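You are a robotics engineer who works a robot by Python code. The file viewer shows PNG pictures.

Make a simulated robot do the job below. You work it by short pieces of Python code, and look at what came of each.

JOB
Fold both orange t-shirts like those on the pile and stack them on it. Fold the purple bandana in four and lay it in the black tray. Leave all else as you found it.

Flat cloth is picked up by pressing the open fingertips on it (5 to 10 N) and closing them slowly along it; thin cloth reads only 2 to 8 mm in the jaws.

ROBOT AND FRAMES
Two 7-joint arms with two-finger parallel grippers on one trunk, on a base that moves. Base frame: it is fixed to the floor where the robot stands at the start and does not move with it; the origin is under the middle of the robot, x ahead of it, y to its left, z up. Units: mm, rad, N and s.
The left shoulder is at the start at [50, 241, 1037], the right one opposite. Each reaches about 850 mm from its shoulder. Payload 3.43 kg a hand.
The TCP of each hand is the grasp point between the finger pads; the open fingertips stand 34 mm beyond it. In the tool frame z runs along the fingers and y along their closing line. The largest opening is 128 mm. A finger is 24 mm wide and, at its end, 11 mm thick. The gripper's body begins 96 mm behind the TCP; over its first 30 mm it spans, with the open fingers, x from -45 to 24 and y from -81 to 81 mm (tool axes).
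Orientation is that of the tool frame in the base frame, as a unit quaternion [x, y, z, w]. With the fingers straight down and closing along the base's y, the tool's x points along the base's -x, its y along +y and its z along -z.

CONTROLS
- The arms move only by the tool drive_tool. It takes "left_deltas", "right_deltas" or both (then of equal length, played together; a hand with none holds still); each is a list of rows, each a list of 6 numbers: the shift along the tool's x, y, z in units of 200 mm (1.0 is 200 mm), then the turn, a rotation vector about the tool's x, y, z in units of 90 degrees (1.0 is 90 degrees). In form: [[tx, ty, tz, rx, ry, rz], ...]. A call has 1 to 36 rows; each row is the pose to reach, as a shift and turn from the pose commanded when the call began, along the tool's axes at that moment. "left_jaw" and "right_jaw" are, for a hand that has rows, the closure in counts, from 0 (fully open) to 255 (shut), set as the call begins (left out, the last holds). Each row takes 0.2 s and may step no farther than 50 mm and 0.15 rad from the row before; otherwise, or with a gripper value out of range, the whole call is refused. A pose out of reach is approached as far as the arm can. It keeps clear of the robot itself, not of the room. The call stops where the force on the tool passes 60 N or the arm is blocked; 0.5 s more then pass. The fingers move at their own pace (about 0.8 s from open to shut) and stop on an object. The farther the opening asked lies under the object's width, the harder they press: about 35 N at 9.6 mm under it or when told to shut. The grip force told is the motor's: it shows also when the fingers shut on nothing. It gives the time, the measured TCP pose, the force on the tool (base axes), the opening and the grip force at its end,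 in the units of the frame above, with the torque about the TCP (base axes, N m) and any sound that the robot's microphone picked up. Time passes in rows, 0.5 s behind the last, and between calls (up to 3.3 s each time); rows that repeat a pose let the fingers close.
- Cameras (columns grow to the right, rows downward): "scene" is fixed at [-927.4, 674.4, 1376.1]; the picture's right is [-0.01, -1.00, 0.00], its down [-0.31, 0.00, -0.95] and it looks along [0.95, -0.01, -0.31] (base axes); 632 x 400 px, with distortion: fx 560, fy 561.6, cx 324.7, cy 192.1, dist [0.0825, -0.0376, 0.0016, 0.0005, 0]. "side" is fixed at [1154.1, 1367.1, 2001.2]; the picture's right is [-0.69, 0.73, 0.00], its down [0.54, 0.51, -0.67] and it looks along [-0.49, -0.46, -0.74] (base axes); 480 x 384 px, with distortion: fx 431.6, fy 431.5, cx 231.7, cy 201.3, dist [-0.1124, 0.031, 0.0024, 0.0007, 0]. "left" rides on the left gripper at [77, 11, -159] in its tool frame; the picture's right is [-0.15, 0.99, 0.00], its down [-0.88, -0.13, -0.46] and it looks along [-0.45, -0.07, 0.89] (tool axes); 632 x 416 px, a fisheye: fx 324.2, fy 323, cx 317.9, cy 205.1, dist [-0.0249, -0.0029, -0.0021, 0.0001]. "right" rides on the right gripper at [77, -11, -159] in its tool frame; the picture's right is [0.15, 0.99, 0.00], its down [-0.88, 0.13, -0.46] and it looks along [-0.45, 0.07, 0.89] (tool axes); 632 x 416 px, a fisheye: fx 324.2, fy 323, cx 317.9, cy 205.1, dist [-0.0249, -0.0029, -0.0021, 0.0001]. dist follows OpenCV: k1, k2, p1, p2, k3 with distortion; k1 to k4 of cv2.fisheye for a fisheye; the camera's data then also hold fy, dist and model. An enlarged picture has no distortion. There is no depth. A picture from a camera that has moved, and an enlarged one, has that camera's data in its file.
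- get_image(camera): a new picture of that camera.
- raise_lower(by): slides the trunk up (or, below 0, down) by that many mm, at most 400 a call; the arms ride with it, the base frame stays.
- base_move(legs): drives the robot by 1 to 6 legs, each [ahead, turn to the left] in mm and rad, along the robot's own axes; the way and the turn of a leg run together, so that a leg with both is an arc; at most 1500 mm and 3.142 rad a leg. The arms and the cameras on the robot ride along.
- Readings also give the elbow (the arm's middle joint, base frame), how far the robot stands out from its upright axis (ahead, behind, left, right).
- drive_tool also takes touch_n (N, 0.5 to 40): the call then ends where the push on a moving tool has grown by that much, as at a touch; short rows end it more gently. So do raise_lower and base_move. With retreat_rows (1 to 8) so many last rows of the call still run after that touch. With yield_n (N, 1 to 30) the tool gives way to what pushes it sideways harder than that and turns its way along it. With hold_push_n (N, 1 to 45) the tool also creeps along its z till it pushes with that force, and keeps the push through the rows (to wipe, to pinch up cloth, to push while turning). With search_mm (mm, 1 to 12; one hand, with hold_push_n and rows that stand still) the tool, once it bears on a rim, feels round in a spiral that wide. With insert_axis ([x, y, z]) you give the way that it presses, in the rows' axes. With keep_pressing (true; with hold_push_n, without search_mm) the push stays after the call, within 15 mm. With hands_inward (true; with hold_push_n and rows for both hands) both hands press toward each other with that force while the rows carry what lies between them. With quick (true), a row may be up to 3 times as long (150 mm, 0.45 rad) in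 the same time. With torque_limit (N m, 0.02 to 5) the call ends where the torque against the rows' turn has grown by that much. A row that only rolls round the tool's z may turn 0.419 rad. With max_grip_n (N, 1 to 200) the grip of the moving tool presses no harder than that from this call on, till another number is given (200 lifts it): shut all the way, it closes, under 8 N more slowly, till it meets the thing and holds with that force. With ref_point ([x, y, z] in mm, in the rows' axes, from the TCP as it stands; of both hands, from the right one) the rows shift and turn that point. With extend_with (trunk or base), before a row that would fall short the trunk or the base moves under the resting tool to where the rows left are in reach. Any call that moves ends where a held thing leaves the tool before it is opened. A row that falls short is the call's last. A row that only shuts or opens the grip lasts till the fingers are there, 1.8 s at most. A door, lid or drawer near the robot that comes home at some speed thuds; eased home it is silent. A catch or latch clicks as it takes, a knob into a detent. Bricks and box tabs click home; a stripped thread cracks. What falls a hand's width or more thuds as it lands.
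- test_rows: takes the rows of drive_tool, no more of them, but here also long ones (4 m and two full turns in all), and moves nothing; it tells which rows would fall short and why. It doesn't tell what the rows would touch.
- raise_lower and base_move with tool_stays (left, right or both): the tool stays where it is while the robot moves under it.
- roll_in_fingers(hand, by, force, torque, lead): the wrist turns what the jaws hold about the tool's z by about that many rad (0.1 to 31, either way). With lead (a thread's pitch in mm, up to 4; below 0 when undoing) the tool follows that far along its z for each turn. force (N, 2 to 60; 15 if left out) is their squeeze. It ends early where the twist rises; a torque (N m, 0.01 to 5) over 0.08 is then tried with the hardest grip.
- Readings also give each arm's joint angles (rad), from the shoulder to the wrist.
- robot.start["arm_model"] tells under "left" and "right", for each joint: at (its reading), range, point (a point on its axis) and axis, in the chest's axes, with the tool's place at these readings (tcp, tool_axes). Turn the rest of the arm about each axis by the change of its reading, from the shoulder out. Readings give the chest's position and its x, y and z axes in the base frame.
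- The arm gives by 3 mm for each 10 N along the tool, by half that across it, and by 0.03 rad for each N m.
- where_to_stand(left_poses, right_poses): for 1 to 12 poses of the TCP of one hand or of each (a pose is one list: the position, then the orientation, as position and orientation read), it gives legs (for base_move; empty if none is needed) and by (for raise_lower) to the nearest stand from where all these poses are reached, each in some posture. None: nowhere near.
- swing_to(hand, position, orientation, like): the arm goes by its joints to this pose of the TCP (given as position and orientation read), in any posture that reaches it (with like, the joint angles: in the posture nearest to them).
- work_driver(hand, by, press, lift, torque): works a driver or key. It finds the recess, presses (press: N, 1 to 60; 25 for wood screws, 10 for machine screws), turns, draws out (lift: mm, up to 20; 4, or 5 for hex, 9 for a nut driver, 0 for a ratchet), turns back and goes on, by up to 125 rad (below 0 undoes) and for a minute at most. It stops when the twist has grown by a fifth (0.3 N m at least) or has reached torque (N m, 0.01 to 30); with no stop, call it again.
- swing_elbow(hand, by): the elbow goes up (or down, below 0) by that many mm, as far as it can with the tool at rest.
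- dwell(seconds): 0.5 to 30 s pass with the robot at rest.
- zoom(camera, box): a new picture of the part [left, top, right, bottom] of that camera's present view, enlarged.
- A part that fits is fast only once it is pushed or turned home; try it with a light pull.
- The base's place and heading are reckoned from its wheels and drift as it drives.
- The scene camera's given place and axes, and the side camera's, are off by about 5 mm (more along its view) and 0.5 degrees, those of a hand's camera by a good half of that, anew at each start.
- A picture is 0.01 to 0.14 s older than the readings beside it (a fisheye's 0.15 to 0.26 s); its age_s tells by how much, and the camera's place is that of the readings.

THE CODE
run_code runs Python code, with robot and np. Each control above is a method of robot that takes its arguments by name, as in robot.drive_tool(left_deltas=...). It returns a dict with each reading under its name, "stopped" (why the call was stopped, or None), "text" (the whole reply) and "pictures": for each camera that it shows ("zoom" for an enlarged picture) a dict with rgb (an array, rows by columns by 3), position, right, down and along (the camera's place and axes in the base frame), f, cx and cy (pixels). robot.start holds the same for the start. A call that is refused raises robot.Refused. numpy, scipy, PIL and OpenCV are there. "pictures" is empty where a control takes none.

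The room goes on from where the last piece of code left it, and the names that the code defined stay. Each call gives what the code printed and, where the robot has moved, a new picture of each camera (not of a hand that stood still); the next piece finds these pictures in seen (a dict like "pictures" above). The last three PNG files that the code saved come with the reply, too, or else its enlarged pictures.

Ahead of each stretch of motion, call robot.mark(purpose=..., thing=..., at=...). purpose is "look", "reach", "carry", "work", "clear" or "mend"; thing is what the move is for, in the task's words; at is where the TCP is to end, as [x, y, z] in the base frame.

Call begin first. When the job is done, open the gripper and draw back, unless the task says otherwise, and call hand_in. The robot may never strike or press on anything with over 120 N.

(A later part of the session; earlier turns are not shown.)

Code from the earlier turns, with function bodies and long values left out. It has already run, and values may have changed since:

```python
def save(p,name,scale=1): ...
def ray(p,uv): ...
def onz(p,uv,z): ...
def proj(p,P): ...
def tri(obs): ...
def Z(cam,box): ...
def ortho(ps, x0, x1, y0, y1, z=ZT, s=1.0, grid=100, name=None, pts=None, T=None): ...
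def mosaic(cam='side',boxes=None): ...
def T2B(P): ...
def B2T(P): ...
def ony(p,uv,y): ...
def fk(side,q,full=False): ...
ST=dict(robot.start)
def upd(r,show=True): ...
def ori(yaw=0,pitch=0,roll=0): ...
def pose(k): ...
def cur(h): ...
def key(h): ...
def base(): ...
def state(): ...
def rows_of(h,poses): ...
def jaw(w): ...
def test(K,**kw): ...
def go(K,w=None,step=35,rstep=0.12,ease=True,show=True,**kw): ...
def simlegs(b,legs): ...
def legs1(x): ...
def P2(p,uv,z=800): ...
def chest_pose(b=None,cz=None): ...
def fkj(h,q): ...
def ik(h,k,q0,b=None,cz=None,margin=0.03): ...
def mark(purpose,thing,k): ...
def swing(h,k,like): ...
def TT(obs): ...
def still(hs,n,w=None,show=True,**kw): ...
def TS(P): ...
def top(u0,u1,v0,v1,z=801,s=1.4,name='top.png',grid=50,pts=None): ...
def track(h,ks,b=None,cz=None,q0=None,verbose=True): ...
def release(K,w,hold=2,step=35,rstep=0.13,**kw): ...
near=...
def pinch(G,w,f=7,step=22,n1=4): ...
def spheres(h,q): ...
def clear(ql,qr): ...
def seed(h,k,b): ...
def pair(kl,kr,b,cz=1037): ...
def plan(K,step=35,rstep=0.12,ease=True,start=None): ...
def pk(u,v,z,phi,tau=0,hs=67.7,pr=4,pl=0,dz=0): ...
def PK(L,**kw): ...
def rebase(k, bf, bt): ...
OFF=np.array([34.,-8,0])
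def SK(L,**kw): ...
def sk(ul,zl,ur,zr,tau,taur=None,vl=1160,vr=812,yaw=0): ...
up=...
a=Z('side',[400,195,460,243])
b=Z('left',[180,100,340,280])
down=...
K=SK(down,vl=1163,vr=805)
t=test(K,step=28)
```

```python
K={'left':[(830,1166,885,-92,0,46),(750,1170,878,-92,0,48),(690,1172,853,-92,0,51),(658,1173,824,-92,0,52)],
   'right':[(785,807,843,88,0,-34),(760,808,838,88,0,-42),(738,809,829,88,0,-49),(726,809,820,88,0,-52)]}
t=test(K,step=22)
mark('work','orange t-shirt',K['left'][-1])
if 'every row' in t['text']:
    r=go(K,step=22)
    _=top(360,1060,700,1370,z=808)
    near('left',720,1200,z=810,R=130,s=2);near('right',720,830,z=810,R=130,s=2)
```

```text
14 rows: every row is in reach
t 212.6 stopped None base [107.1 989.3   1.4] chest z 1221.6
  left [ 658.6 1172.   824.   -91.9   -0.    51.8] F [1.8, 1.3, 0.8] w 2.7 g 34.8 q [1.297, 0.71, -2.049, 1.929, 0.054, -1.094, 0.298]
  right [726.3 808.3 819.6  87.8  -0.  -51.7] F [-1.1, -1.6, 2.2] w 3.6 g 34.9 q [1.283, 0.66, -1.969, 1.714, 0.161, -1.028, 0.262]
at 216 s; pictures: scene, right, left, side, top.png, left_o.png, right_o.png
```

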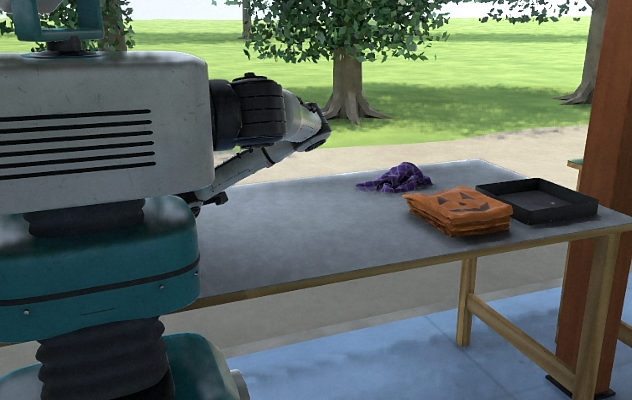

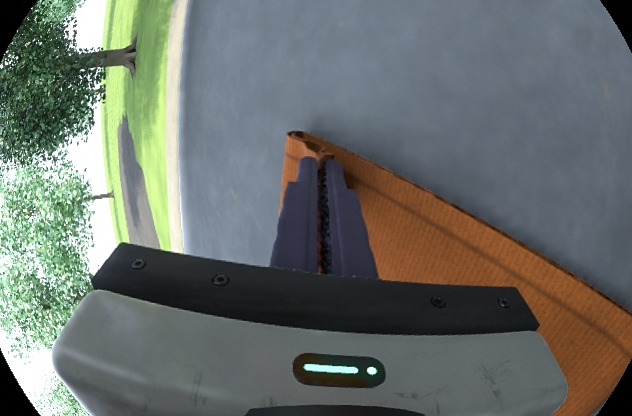

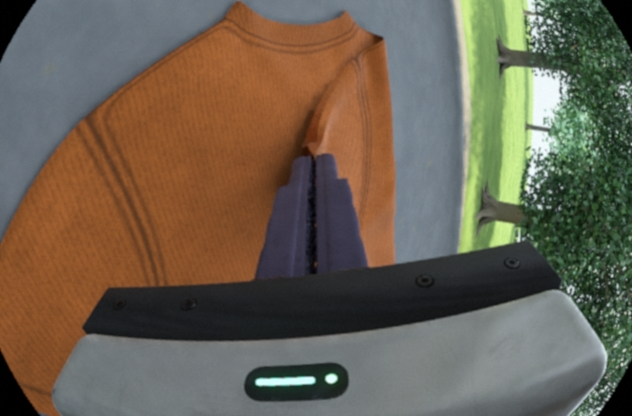

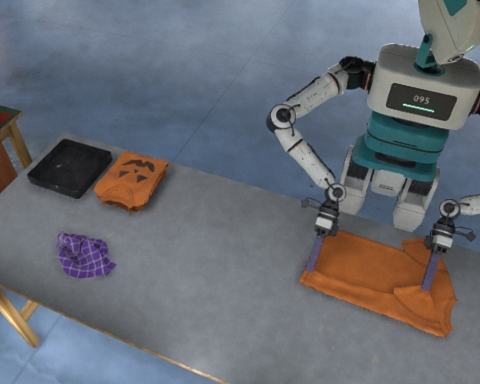

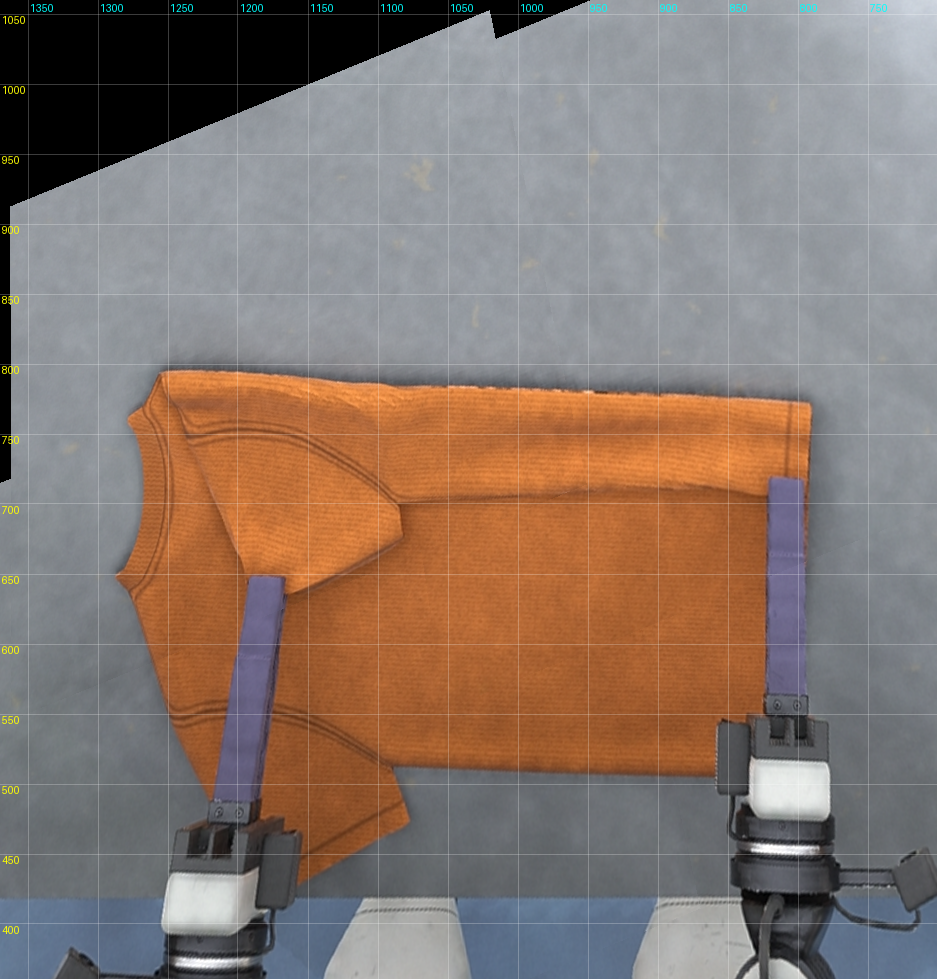

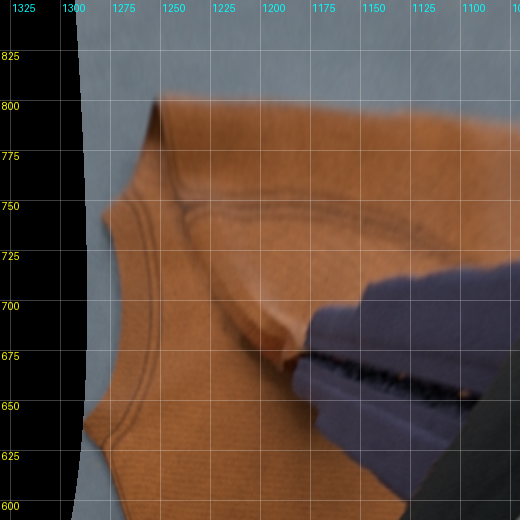

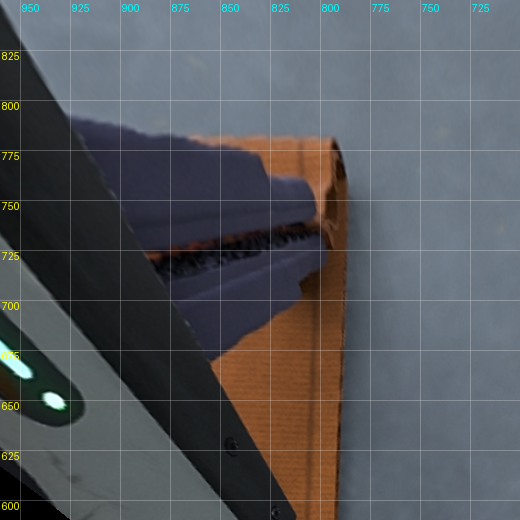

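```python
K={'left':[(622,1173,838,-92,0,50),(540,1173,865,-92,0,25),(446,1173,842,-92,0,0)],
   'right':[(695,809,833,88,0,-50),(610,814,862,88,0,-25),(520,818,842,88,0,0)]}
t=test(K)
mark('reach','orange t-shirt',K['left'][-1])
if 'every row' in t['text']:
    r=release(K,15,hold=3,step=30)
    _=top(360,1060,700,1370,z=803)
    near('left',470,1160);near('right',540,825)
```

```text
11 rows: every row is in reach
t 219.9 stopped None base [107.1 989.3   1.4] chest z 1221.8
  left [ 445.3 1172.   840.6  -91.7    0.3    0.1] F [0.1, 0.3, 0.0] w 14.7 g 0.0 q [1.566, 0.794, -1.974, 2.164, 1.33, -1.234, -0.215]
  right [519.8 818.4 841.6  88.3   0.1  -0.2] F [1.5, 0.1, 0.3] w 15.6 g 0.1 q [1.543, 0.757, -1.902, 1.929, 1.421, -1.248, -0.318]
at 220 s; pictures: scene, right, left, side, top.png, left_o.png, right_o.png
```

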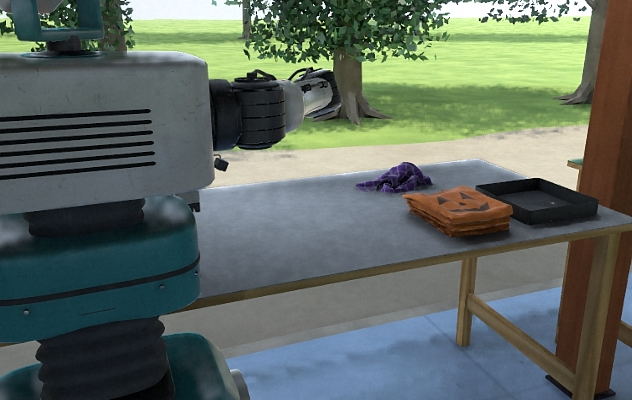

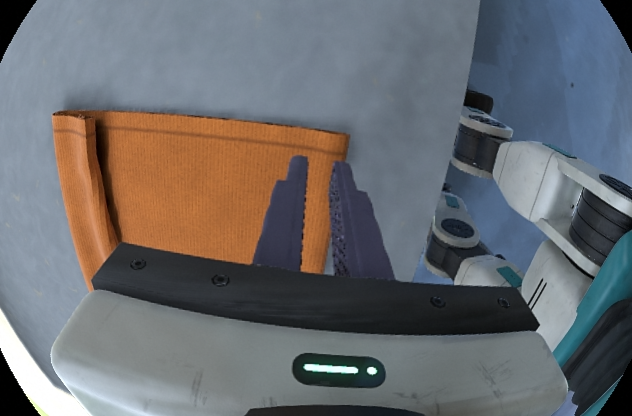

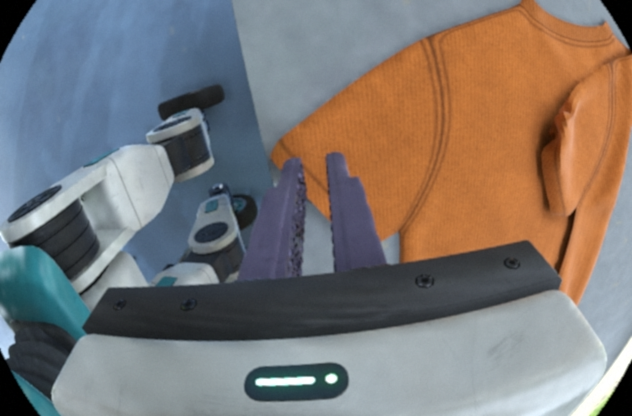

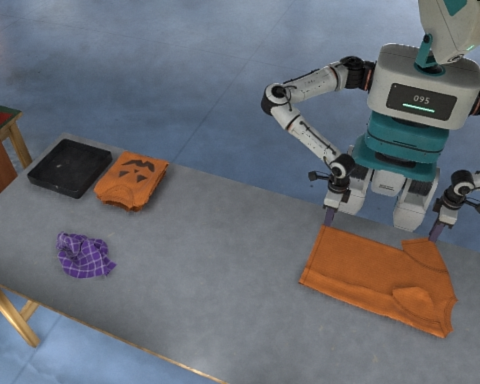

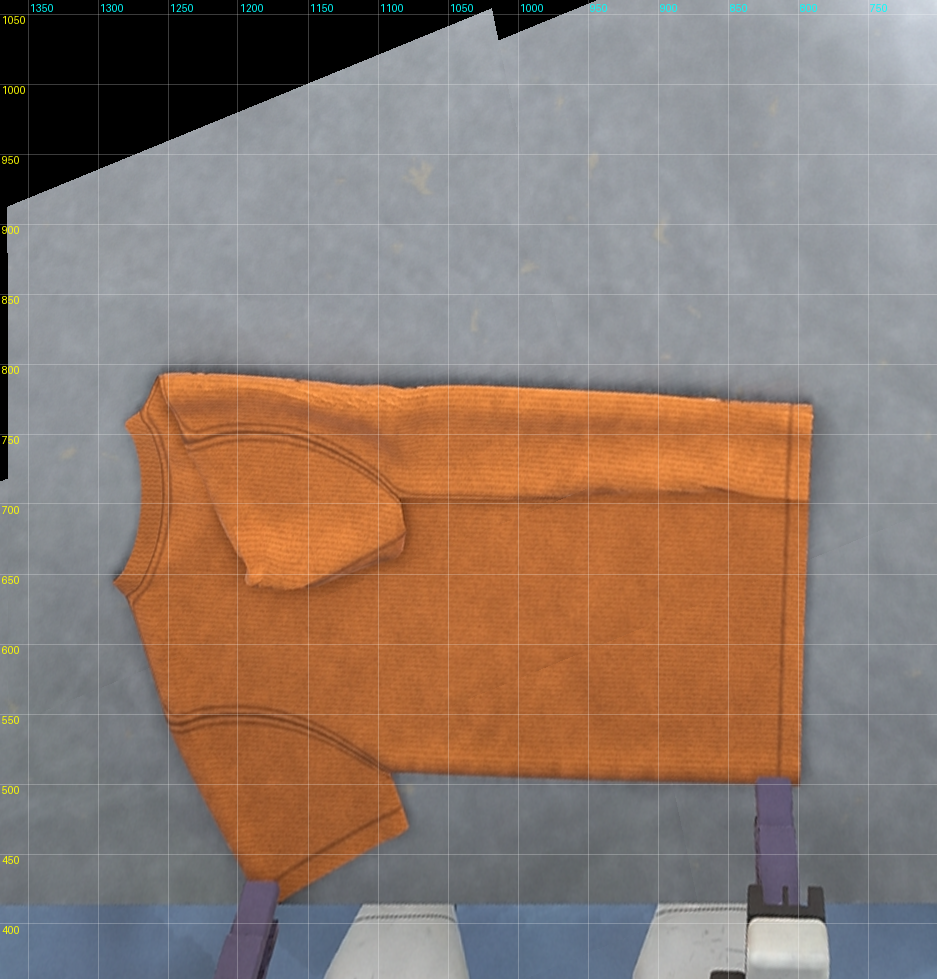

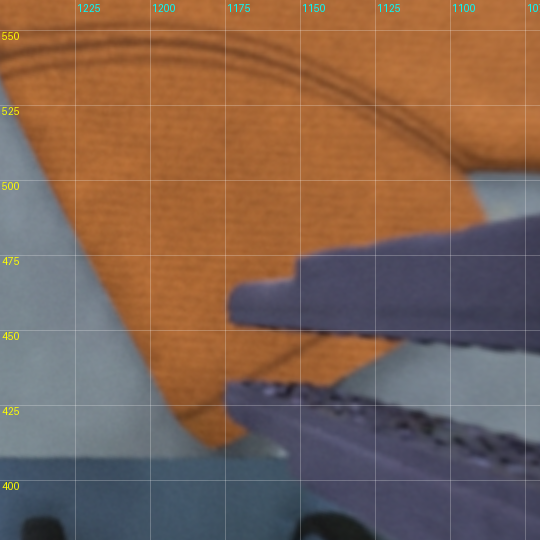

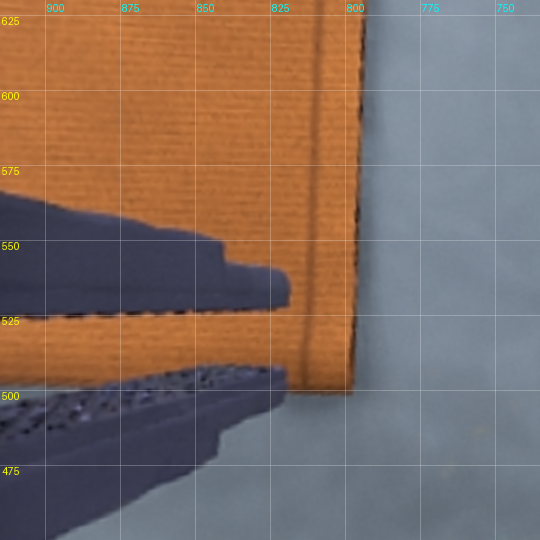

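```python
mark('reach','orange t-shirt',(442,1176,805,-92))
r=pinch({'left':(442,1176,805,-92),'right':(516.5,816,805,88)},{'left':36,'right':28},step=14)
if min(ST['left_grip_width'],ST['right_grip_width'])>1.5:
    K={'left':[(430,1176,812,-92),(392,1177,818,-92,0,-3),(410,1177,848,-92,0,-6),(455,1176,868,-92,0,-10)],
       'right':[(508,816,808,88),(478,817,810,88,0,2),(478,817,820,88,0,5),(486,817,833,88,0,12)]}
    t=test(K,step=20)
    mark('work','orange t-shirt',(670,1170,826,-92,0,-30))
    if 'every row' in t['text']: r=go(K,step=20)
_=top(360,900,700,1370,z=803)
```

```text
pressed [(np.float64(802.6), 8.0), (np.float64(802.6), 6.2)]
t 224.4 stopped None base [107.1 989.3   1.4] chest z 1221.8
  left [ 443.6 1176.   802.7  -92.4   -0.1    0.1] F [0.1, 1.2, 6.9] w 2.1 g 35.2 q [1.48, 0.775, -2.011, 2.11, 1.236, -1.183, -0.22]
  right [517.1 816.3 802.7  88.   -0.1  -0.5] F [-0.8, -0.7, 7.6] w 3.0 g 29.8 q [1.461, 0.738, -1.93, 1.887, 1.337, -1.19, -0.298]
9 rows: every row is in reach
t 226.7 stopped None base [107.1 989.3   1.4] chest z 1221.2
  left [ 453.9 1177.   865.8  -91.8   -0.3   -9.8] F [-1.8, -0.2, -0.3] w 2.1 g 35.3 q [1.595, 0.752, -1.901, 1.986, 1.618, -1.349, -0.421]
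  right [485.6 816.9 831.2  88.1  -0.   12.5] F [-1.2, 0.1, -0.2] w 3.0 g 29.7 q [1.48, 0.726, -1.862, 1.808, 1.621, -1.337, -0.452]
at 227 s; pictures: scene, right, left, side, top.png
```

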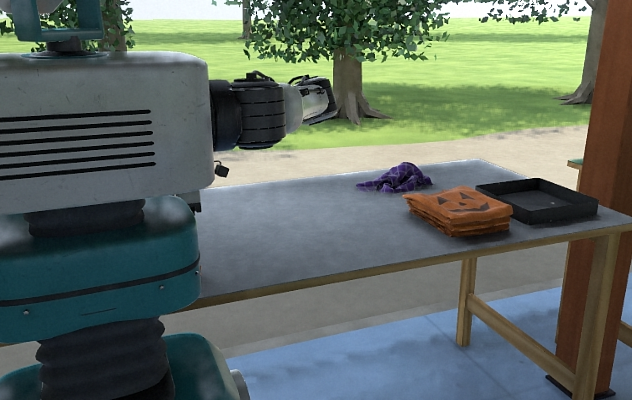

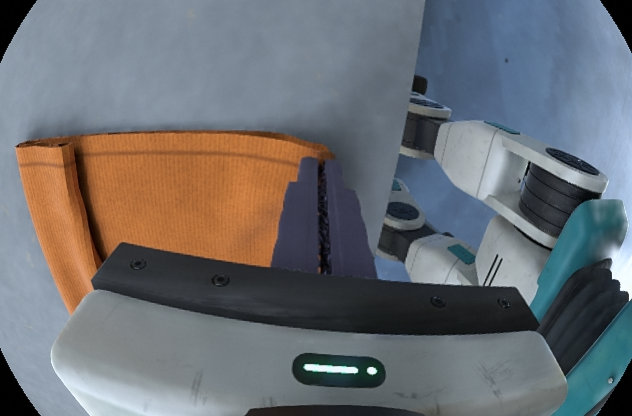

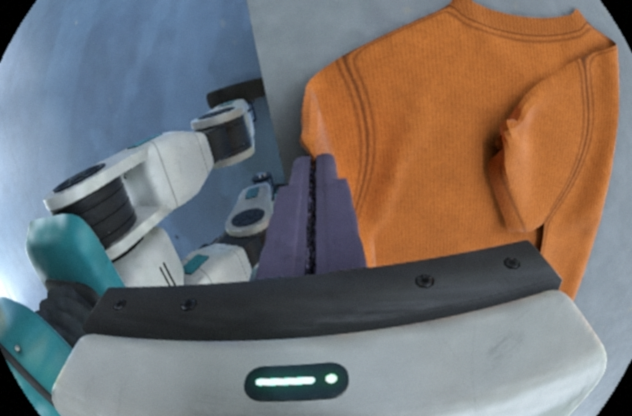

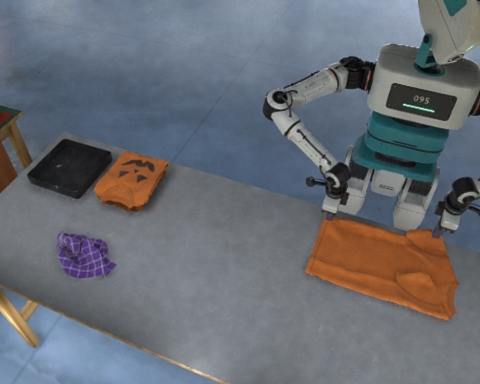

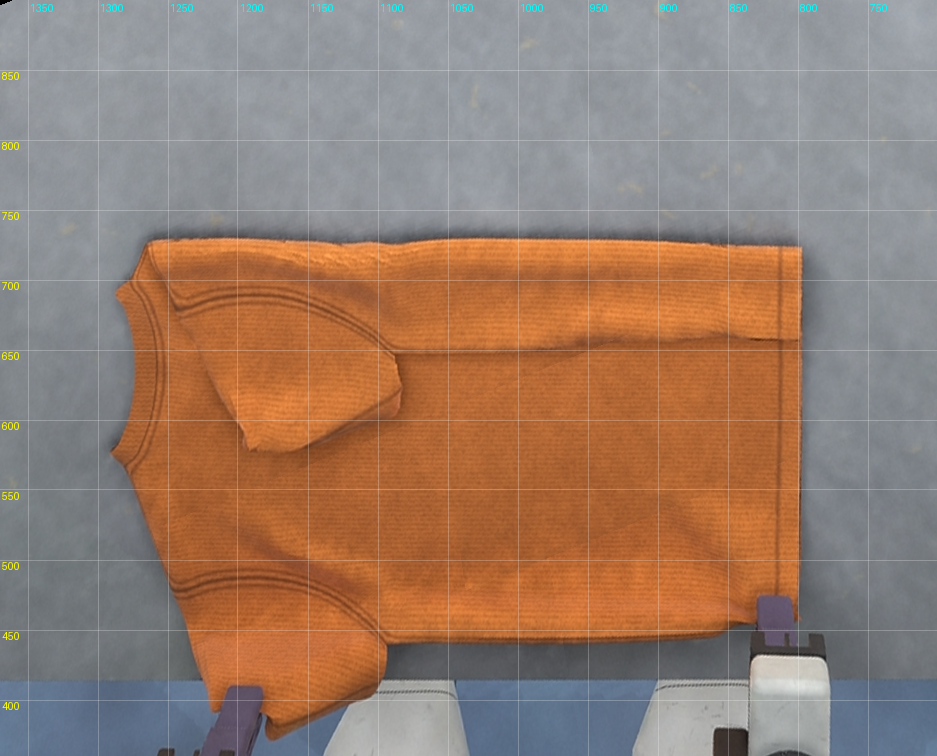

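```python
r=upd(robot.base_move(legs=[[88,0]]))
K={'left':[(610,1177,868,-90,0,-22),(650,1177,852,-90,0,-29),(671,1177,835,-90,0,-30)],
   'right':[(582,817,830,90,0,27),(589,817,825,90,0,40),(593,817,820,90,0,48)]}
t=test(K,step=20)
if 'every row' in t['text'] and not r['stopped']:
    r=go(K,step=20)
_=top(360,900,700,1370,z=808)
near('left',620,1200,z=810,R=130,s=2);near('right',620,830,z=810,R=130,s=2)
```

```text
t 228.3 stopped None base [192.6 993.6   1.8] chest z 1221.2
  left [ 542.1 1179.3  865.3  -91.7   -0.2   -9.8] F [-1.2, 0.5, 0.0] w 2.1 g 34.9 q [1.595, 0.752, -1.901, 1.986, 1.618, -1.347, -0.419]
  right [574.7 819.2 830.7  88.1  -0.   12.5] F [-1.8, 0.6, 1.1] w 3.0 g 30.0 q [1.48, 0.726, -1.862, 1.806, 1.621, -1.337, -0.452]
10 rows: every row is in reach
t 230.8 stopped None base [193.  993.6   1.8] chest z 1221.3
  left [ 670.6 1177.   835.6  -90.2    0.1  -29.6] F [-1.1, -0.2, 1.0] w 2.1 g 35.5 q [1.388, 0.197, -1.813, 0.67, 1.899, -1.726, -1.14]
  right [593.6 817.1 820.3  90.   -0.1  47.8] F [-0.5, -0.6, 1.7] w 2.7 g 29.5 q [1.265, 0.229, -1.813, 0.658, 1.998, -1.899, -1.112]
at 231 s; pictures: scene, right, left, side, top.png, left_o.png, right_o.png
```

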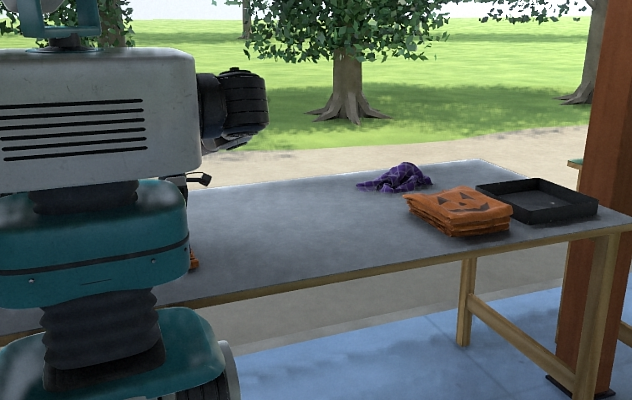

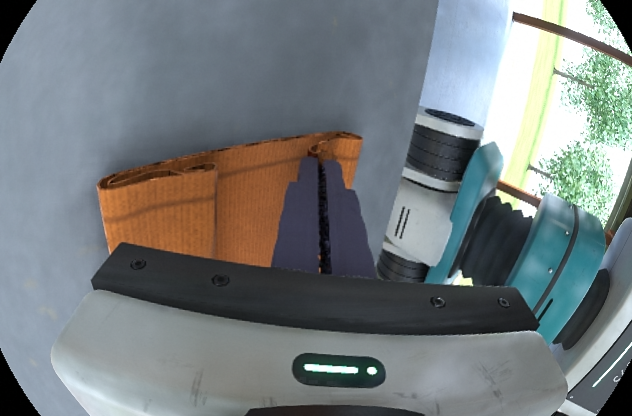

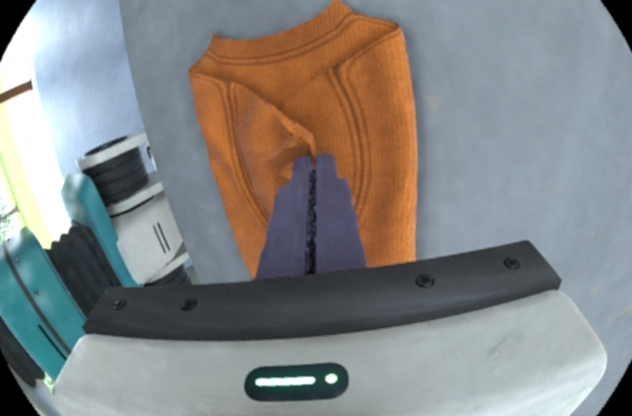

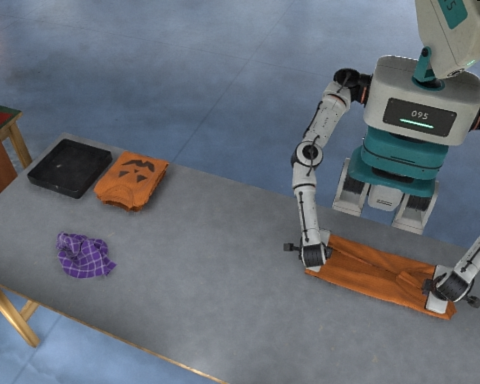

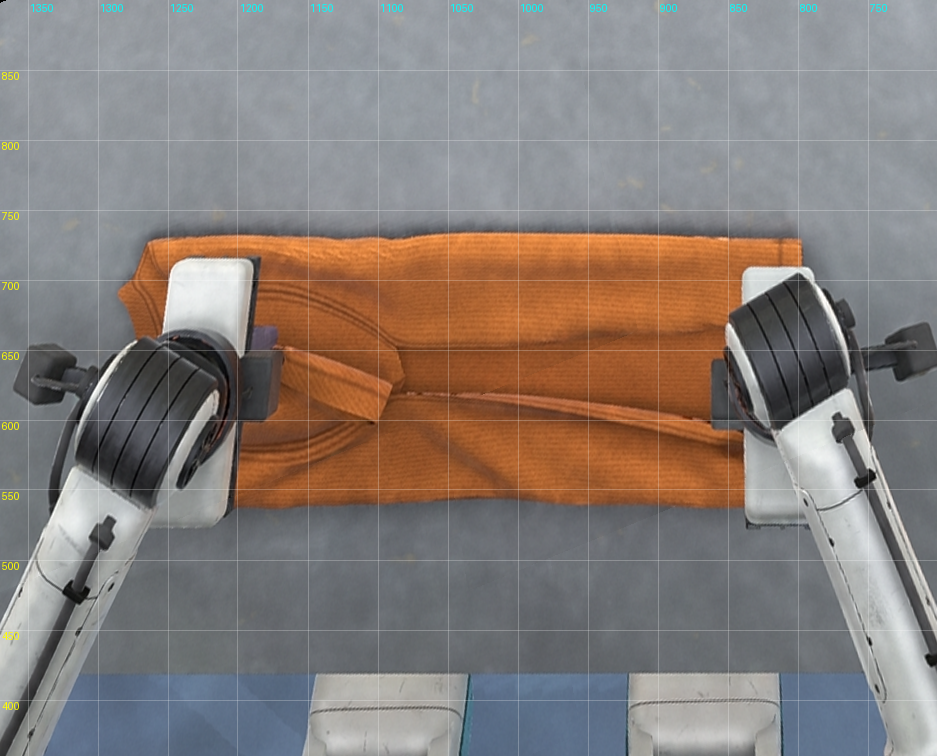

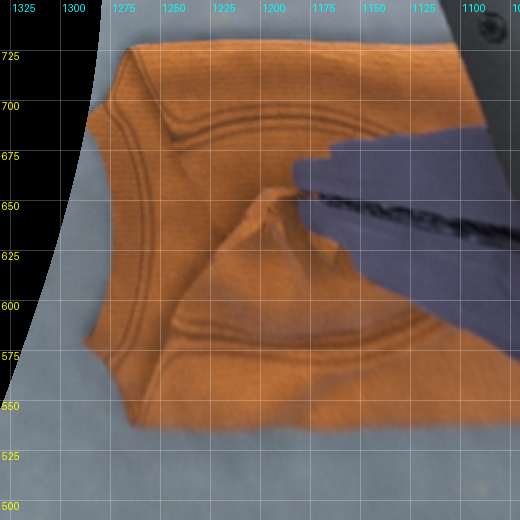

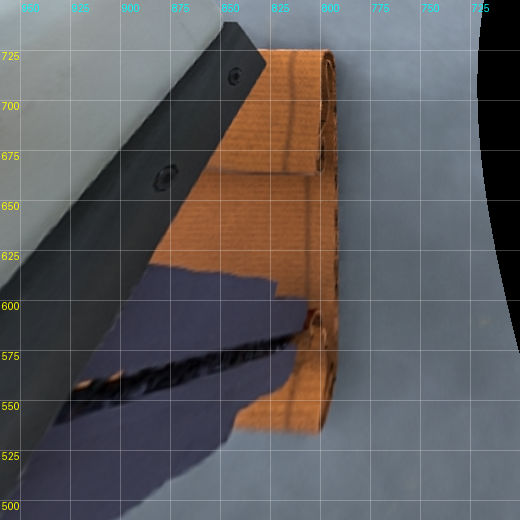

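```python
state()
K={'left':[(700,1177,842,-90,0,-22),(715,1165,885,-100,0,0)],'right':[(618,817,833,90,0,40),(620,817,875,75,0,0)]}
t=test(K)
mark('clear','orange t-shirt',K['left'][-1])
if 'every row' in t['text'] and ST['left_grip_width']<5:
    r=release(K,16,hold=3,step=25)
_=top(450,850,740,1340,z=808,s=1.8)
save(Z('left',[150,40,400,260]),'a.png');save(Z('right',[180,60,460,260]),'b.png')
```

```text
t 230.8 stopped None base [193.  993.6   1.8] chest z 1221.3
  left [ 670.6 1177.   835.6  -90.2    0.1  -29.6] F [-1.1, -0.2, 1.0] w 2.1 g 35.5 q [1.388, 0.197, -1.813, 0.67, 1.899, -1.726, -1.14]
  right [593.6 817.1 820.3  90.   -0.1  47.8] F [-0.5, -0.6, 1.7] w 2.7 g 29.5 q [1.265, 0.229, -1.813, 0.658, 1.998, -1.899, -1.112]
9 rows: every row is in reach
t 234.1 stopped None base [193.  993.6   1.8] chest z 1224.0
  left [ 716.  1164.8  884.8  -99.8   -0.1   -0.1] F [-0.3, -0.5, -0.6] w 15.9 g 0.1 q [1.613, 0.501, -1.861, 1.417, 1.651, -1.314, -0.867]
  right [620.  817.2 875.1  74.7   0.1  -0.1] F [-0.1, 1.9, 0.8] w 15.6 g 0.1 q [1.604, 0.77, -1.871, 1.918, 1.496, -1.3, -0.124]
at 234 s; pictures: scene, right, left, side, top.png, a.png, b.png
```

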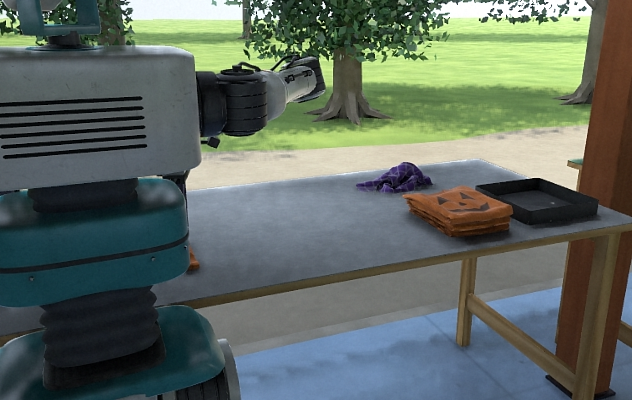

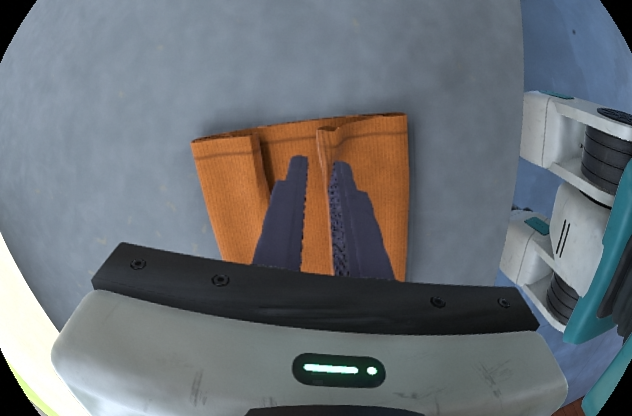

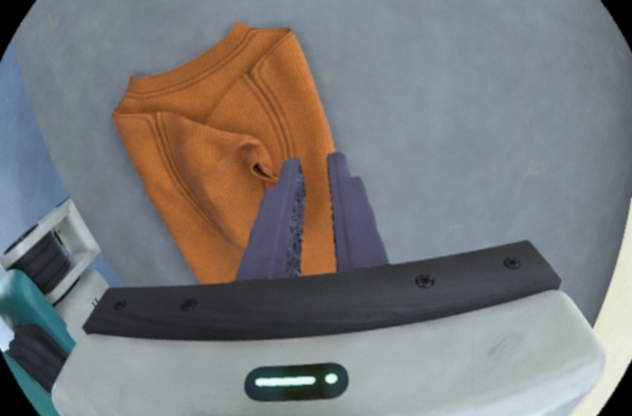

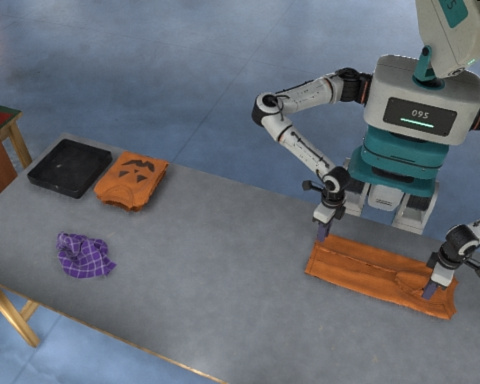

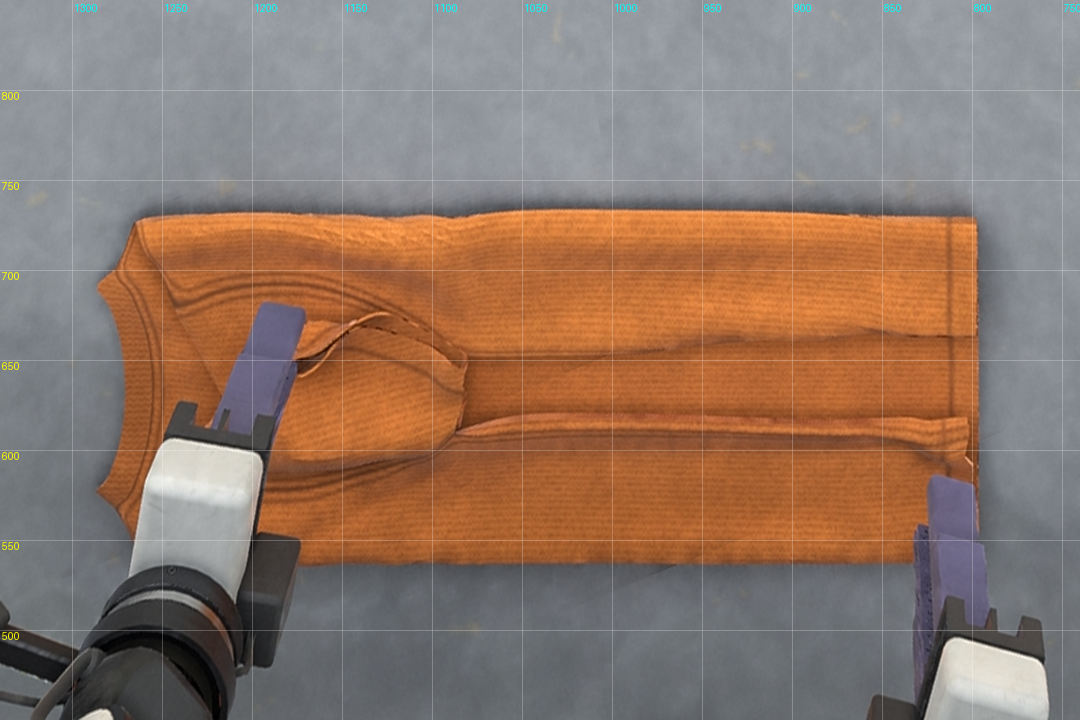

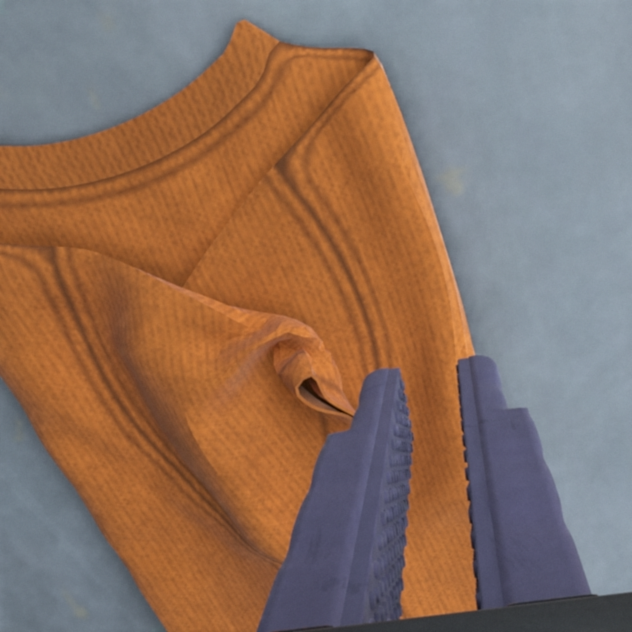

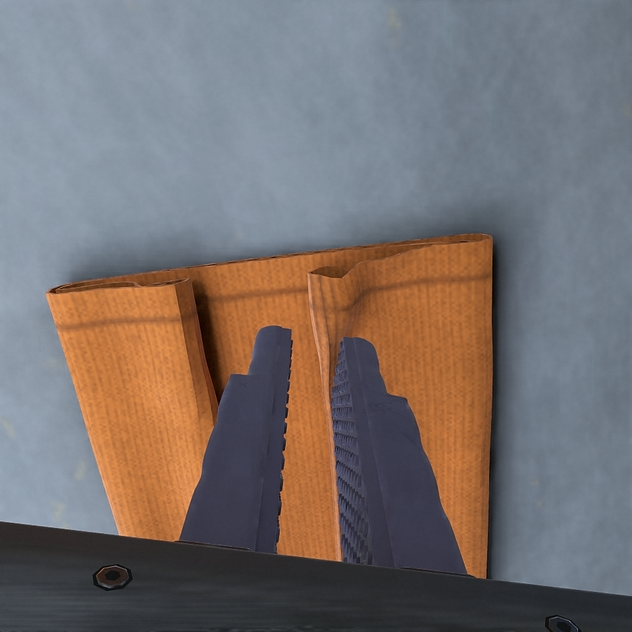

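```python
for cz in (1060,1120):
  for hd in (-10,-14):
    o=pair((701,819,805,-180,0),(561,819,805,0,4),(205,992,hd),cz);print(cz,'hem',hd,o[:3],o[3].round(2))
  for hd in (14,17):
    o=pair((701,1220,845,-180,0,30),(561,1220,843,0,10,0),(205,992,hd),cz);print(cz,'end',hd,o[:3],o[3].round(2))
    o=pair((698,1055,806,-180,0,-10),(563,1055,806,0,4,10),(205,992,hd),cz);print(cz,'fold',hd,o[:3],o[3].round(2))
```

```text
1060 hem -10 (0.0, 0.0, array([42., 89.])) [ 1.73 -0.2  -1.82  0.86  1.87 -1.46 -1.94]
1060 hem -14 (0.0, 0.0, array([43., 99.])) [ 1.74 -0.07 -1.82  1.    1.86 -1.45 -1.86]
1060 end 14 (0.0, 0.0, array([80., 73.])) [ 1.64  0.59 -1.63  1.24  2.12 -1.37 -2.79]
1060 fold 14 (0.0, 0.0, array([14., 83.])) [ 1.78 -0.2  -1.87  1.01  1.82 -1.54 -2.22]
1060 end 17 (0.0, 0.0, array([76., 78.])) [ 1.64  0.5  -1.62  1.16  2.13 -1.39 -2.82]
1060 fold 17 (0.0, 0.0, array([ 9., 80.])) [ 1.77 -0.29 -1.87  0.92  1.83 -1.55 -2.28]
1120 hem -10 (0.0, 0.0, array([43., 91.])) [ 1.62 -0.21 -1.87  0.85  1.81 -1.38 -1.94]
1120 hem -14 (0.0, 0.0, array([ 43., 101.])) [ 1.64 -0.09 -1.87  0.99  1.8  -1.36 -1.86]
1120 end 14 (0.0, 0.0, array([87., 81.])) [ 1.54  0.59 -1.66  1.23  2.09 -1.28 -2.84]
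1120 fold 14 (0.0, 0.0, array([15., 83.])) [ 1.67 -0.22 -1.92  1.    1.76 -1.45 -2.21]
1120 end 17 (0.0, 0.0, array([82., 85.])) [ 1.54  0.49 -1.65  1.15  2.09 -1.3  -2.87]
1120 fold 17 (0.0, 0.0, array([11., 80.])) [ 1.66 -0.3  -1.93  0.9   1.76 -1.46 -2.27]
at 234 s; pictures: none, as the robot has not moved
```

```python
mark('reach','orange t-shirt',(701,817,845,-180))
r=upd(robot.base_move(legs=[[13,-0.245]]),False)
K={'left':[(725,950,935,-145),(701,817,967,-180)],'right':[(575,765,925,35,3),(561,819,967,0,5)]}
t=test(K)
if 'every row' in t['text'] and not r['stopped']:
    r=go(K,w=32,show=False)
    if min(key('left')[2],key('right')[2])>955: r=upd(robot.raise_lower(by=-122))
    near('left',690,820,z=806);near('right',570,820,z=806)
```

```text
12 rows: every row is in reach
t 240.5 stopped None base [205.9 992.7 -12.6] chest z 1102.7
  left [ 701.   817.   845.6 -179.9    0.2    0.1] F [0.4, 1.9, -1.3] w 32.1 g 0.0 q [1.674, -0.103, -1.712, 0.953, 1.745, -1.508, -1.873]
  right [560.9 818.6 846.1   0.1   5.   -0.2] F [1.0, -1.2, 0.8] w 31.8 g 0.1 q [1.759, 0.562, -1.728, 2.075, 1.597, -1.422, 1.278]
at 240 s; pictures: scene, right, left, side, left_o.png, right_o.png
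```

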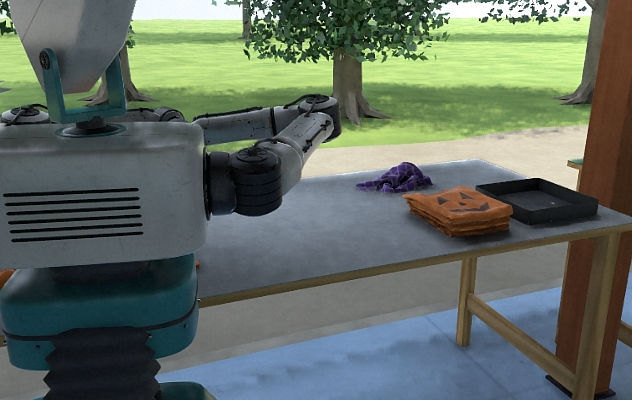

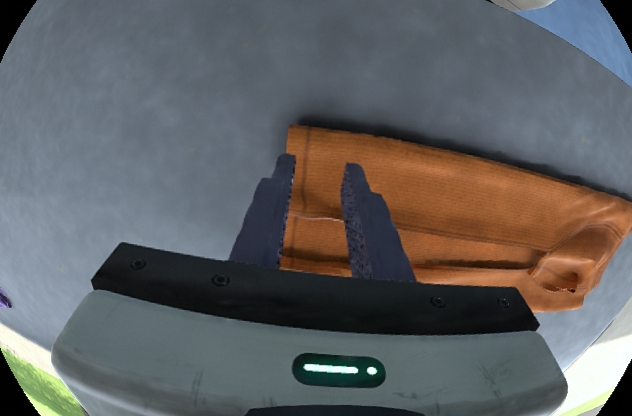

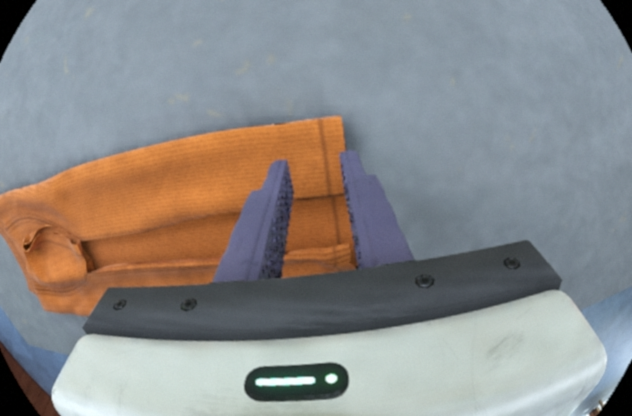

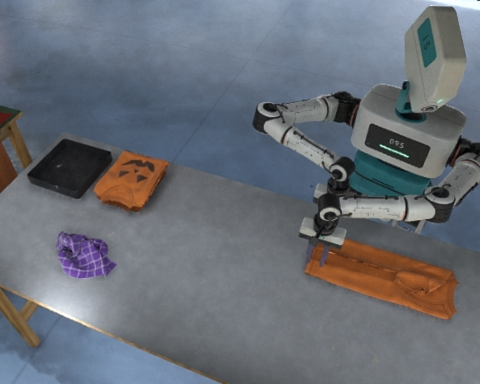

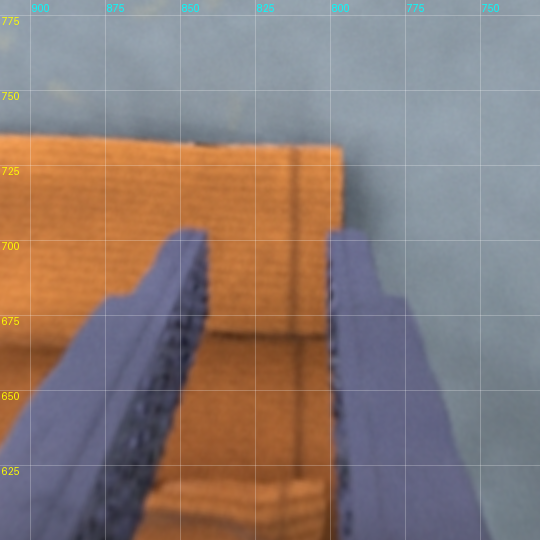

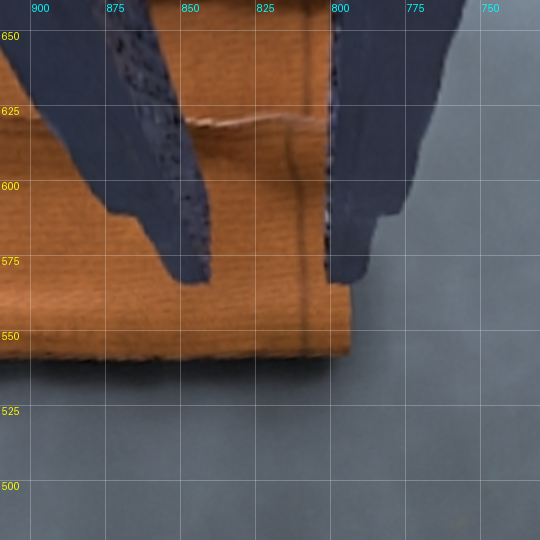

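```python
OFF=np.array([30.,-5,0])
mark('reach','orange t-shirt',(706,816,807,-180))
r=pinch({'left':(706,816,807,-180),'right':(567,814,807,0,4)},None)
save(Z('left',[230,100,410,230]),'a.png');save(Z('right',[230,100,410,230]),'b.png')
if min(ST['left_grip_width'],ST['right_grip_width'])>2:
    K={'left':[(706,829,860,-180,0,2),(706,899,940,-180,0,6),(706,1010,975,-180,0,12)],
       'right':[(567,827,860,0,6),(567,897,940,0,9),(567,1008,975,0,10)]}
    t=test(K,step=25)
    mark('work','orange t-shirt',(706,1225,845,-180,0,30))
    if 'every row' in t['text']: r=go(K,step=25)
_=top(450,850,840,1340,z=805,s=1.8)
```

```text
pressed [(np.float64(805.1), 7.4), (np.float64(805.4), 7.3)]
t 244.9 stopped None base [206.  992.7 -12.6] chest z 1102.7
  left [ 705.5  816.   805.7 -179.9   -0.5   -0. ] F [0.6, 0.3, 6.4] w 7.2 g 29.5 q [1.599, -0.115, -1.735, 0.93, 1.686, -1.45, -1.878]
  right [567.4 814.9 805.6  -0.3   4.3   0.1] F [-1.8, -0.3, 7.8] w 5.1 g 32.9 q [1.674, 0.559, -1.778, 2.033, 1.51, -1.368, 1.258]
13 rows: every row is in reach
t 250.4 stopped None base [206.  992.7 -12.6] chest z 1101.9
  left [ 707.2 1010.2  971.7  180.     0.1   11.8] F [-1.2, 0.5, -0.6] w 7.2 g 28.4 q [1.838, 0.67, -1.515, 1.63, 1.871, -1.583, -1.918]
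  right [ 567.1 1007.7  973.3    0.2    9.8    0.1] F [-0.2, -0.8, 0.1] w 5.1 g 32.8 q [1.981, -0.024, -1.492, 1.686, 1.813, -1.574, 1.503]
at 251 s; pictures: scene, right, left, side, a.png, b.png, top.png
```

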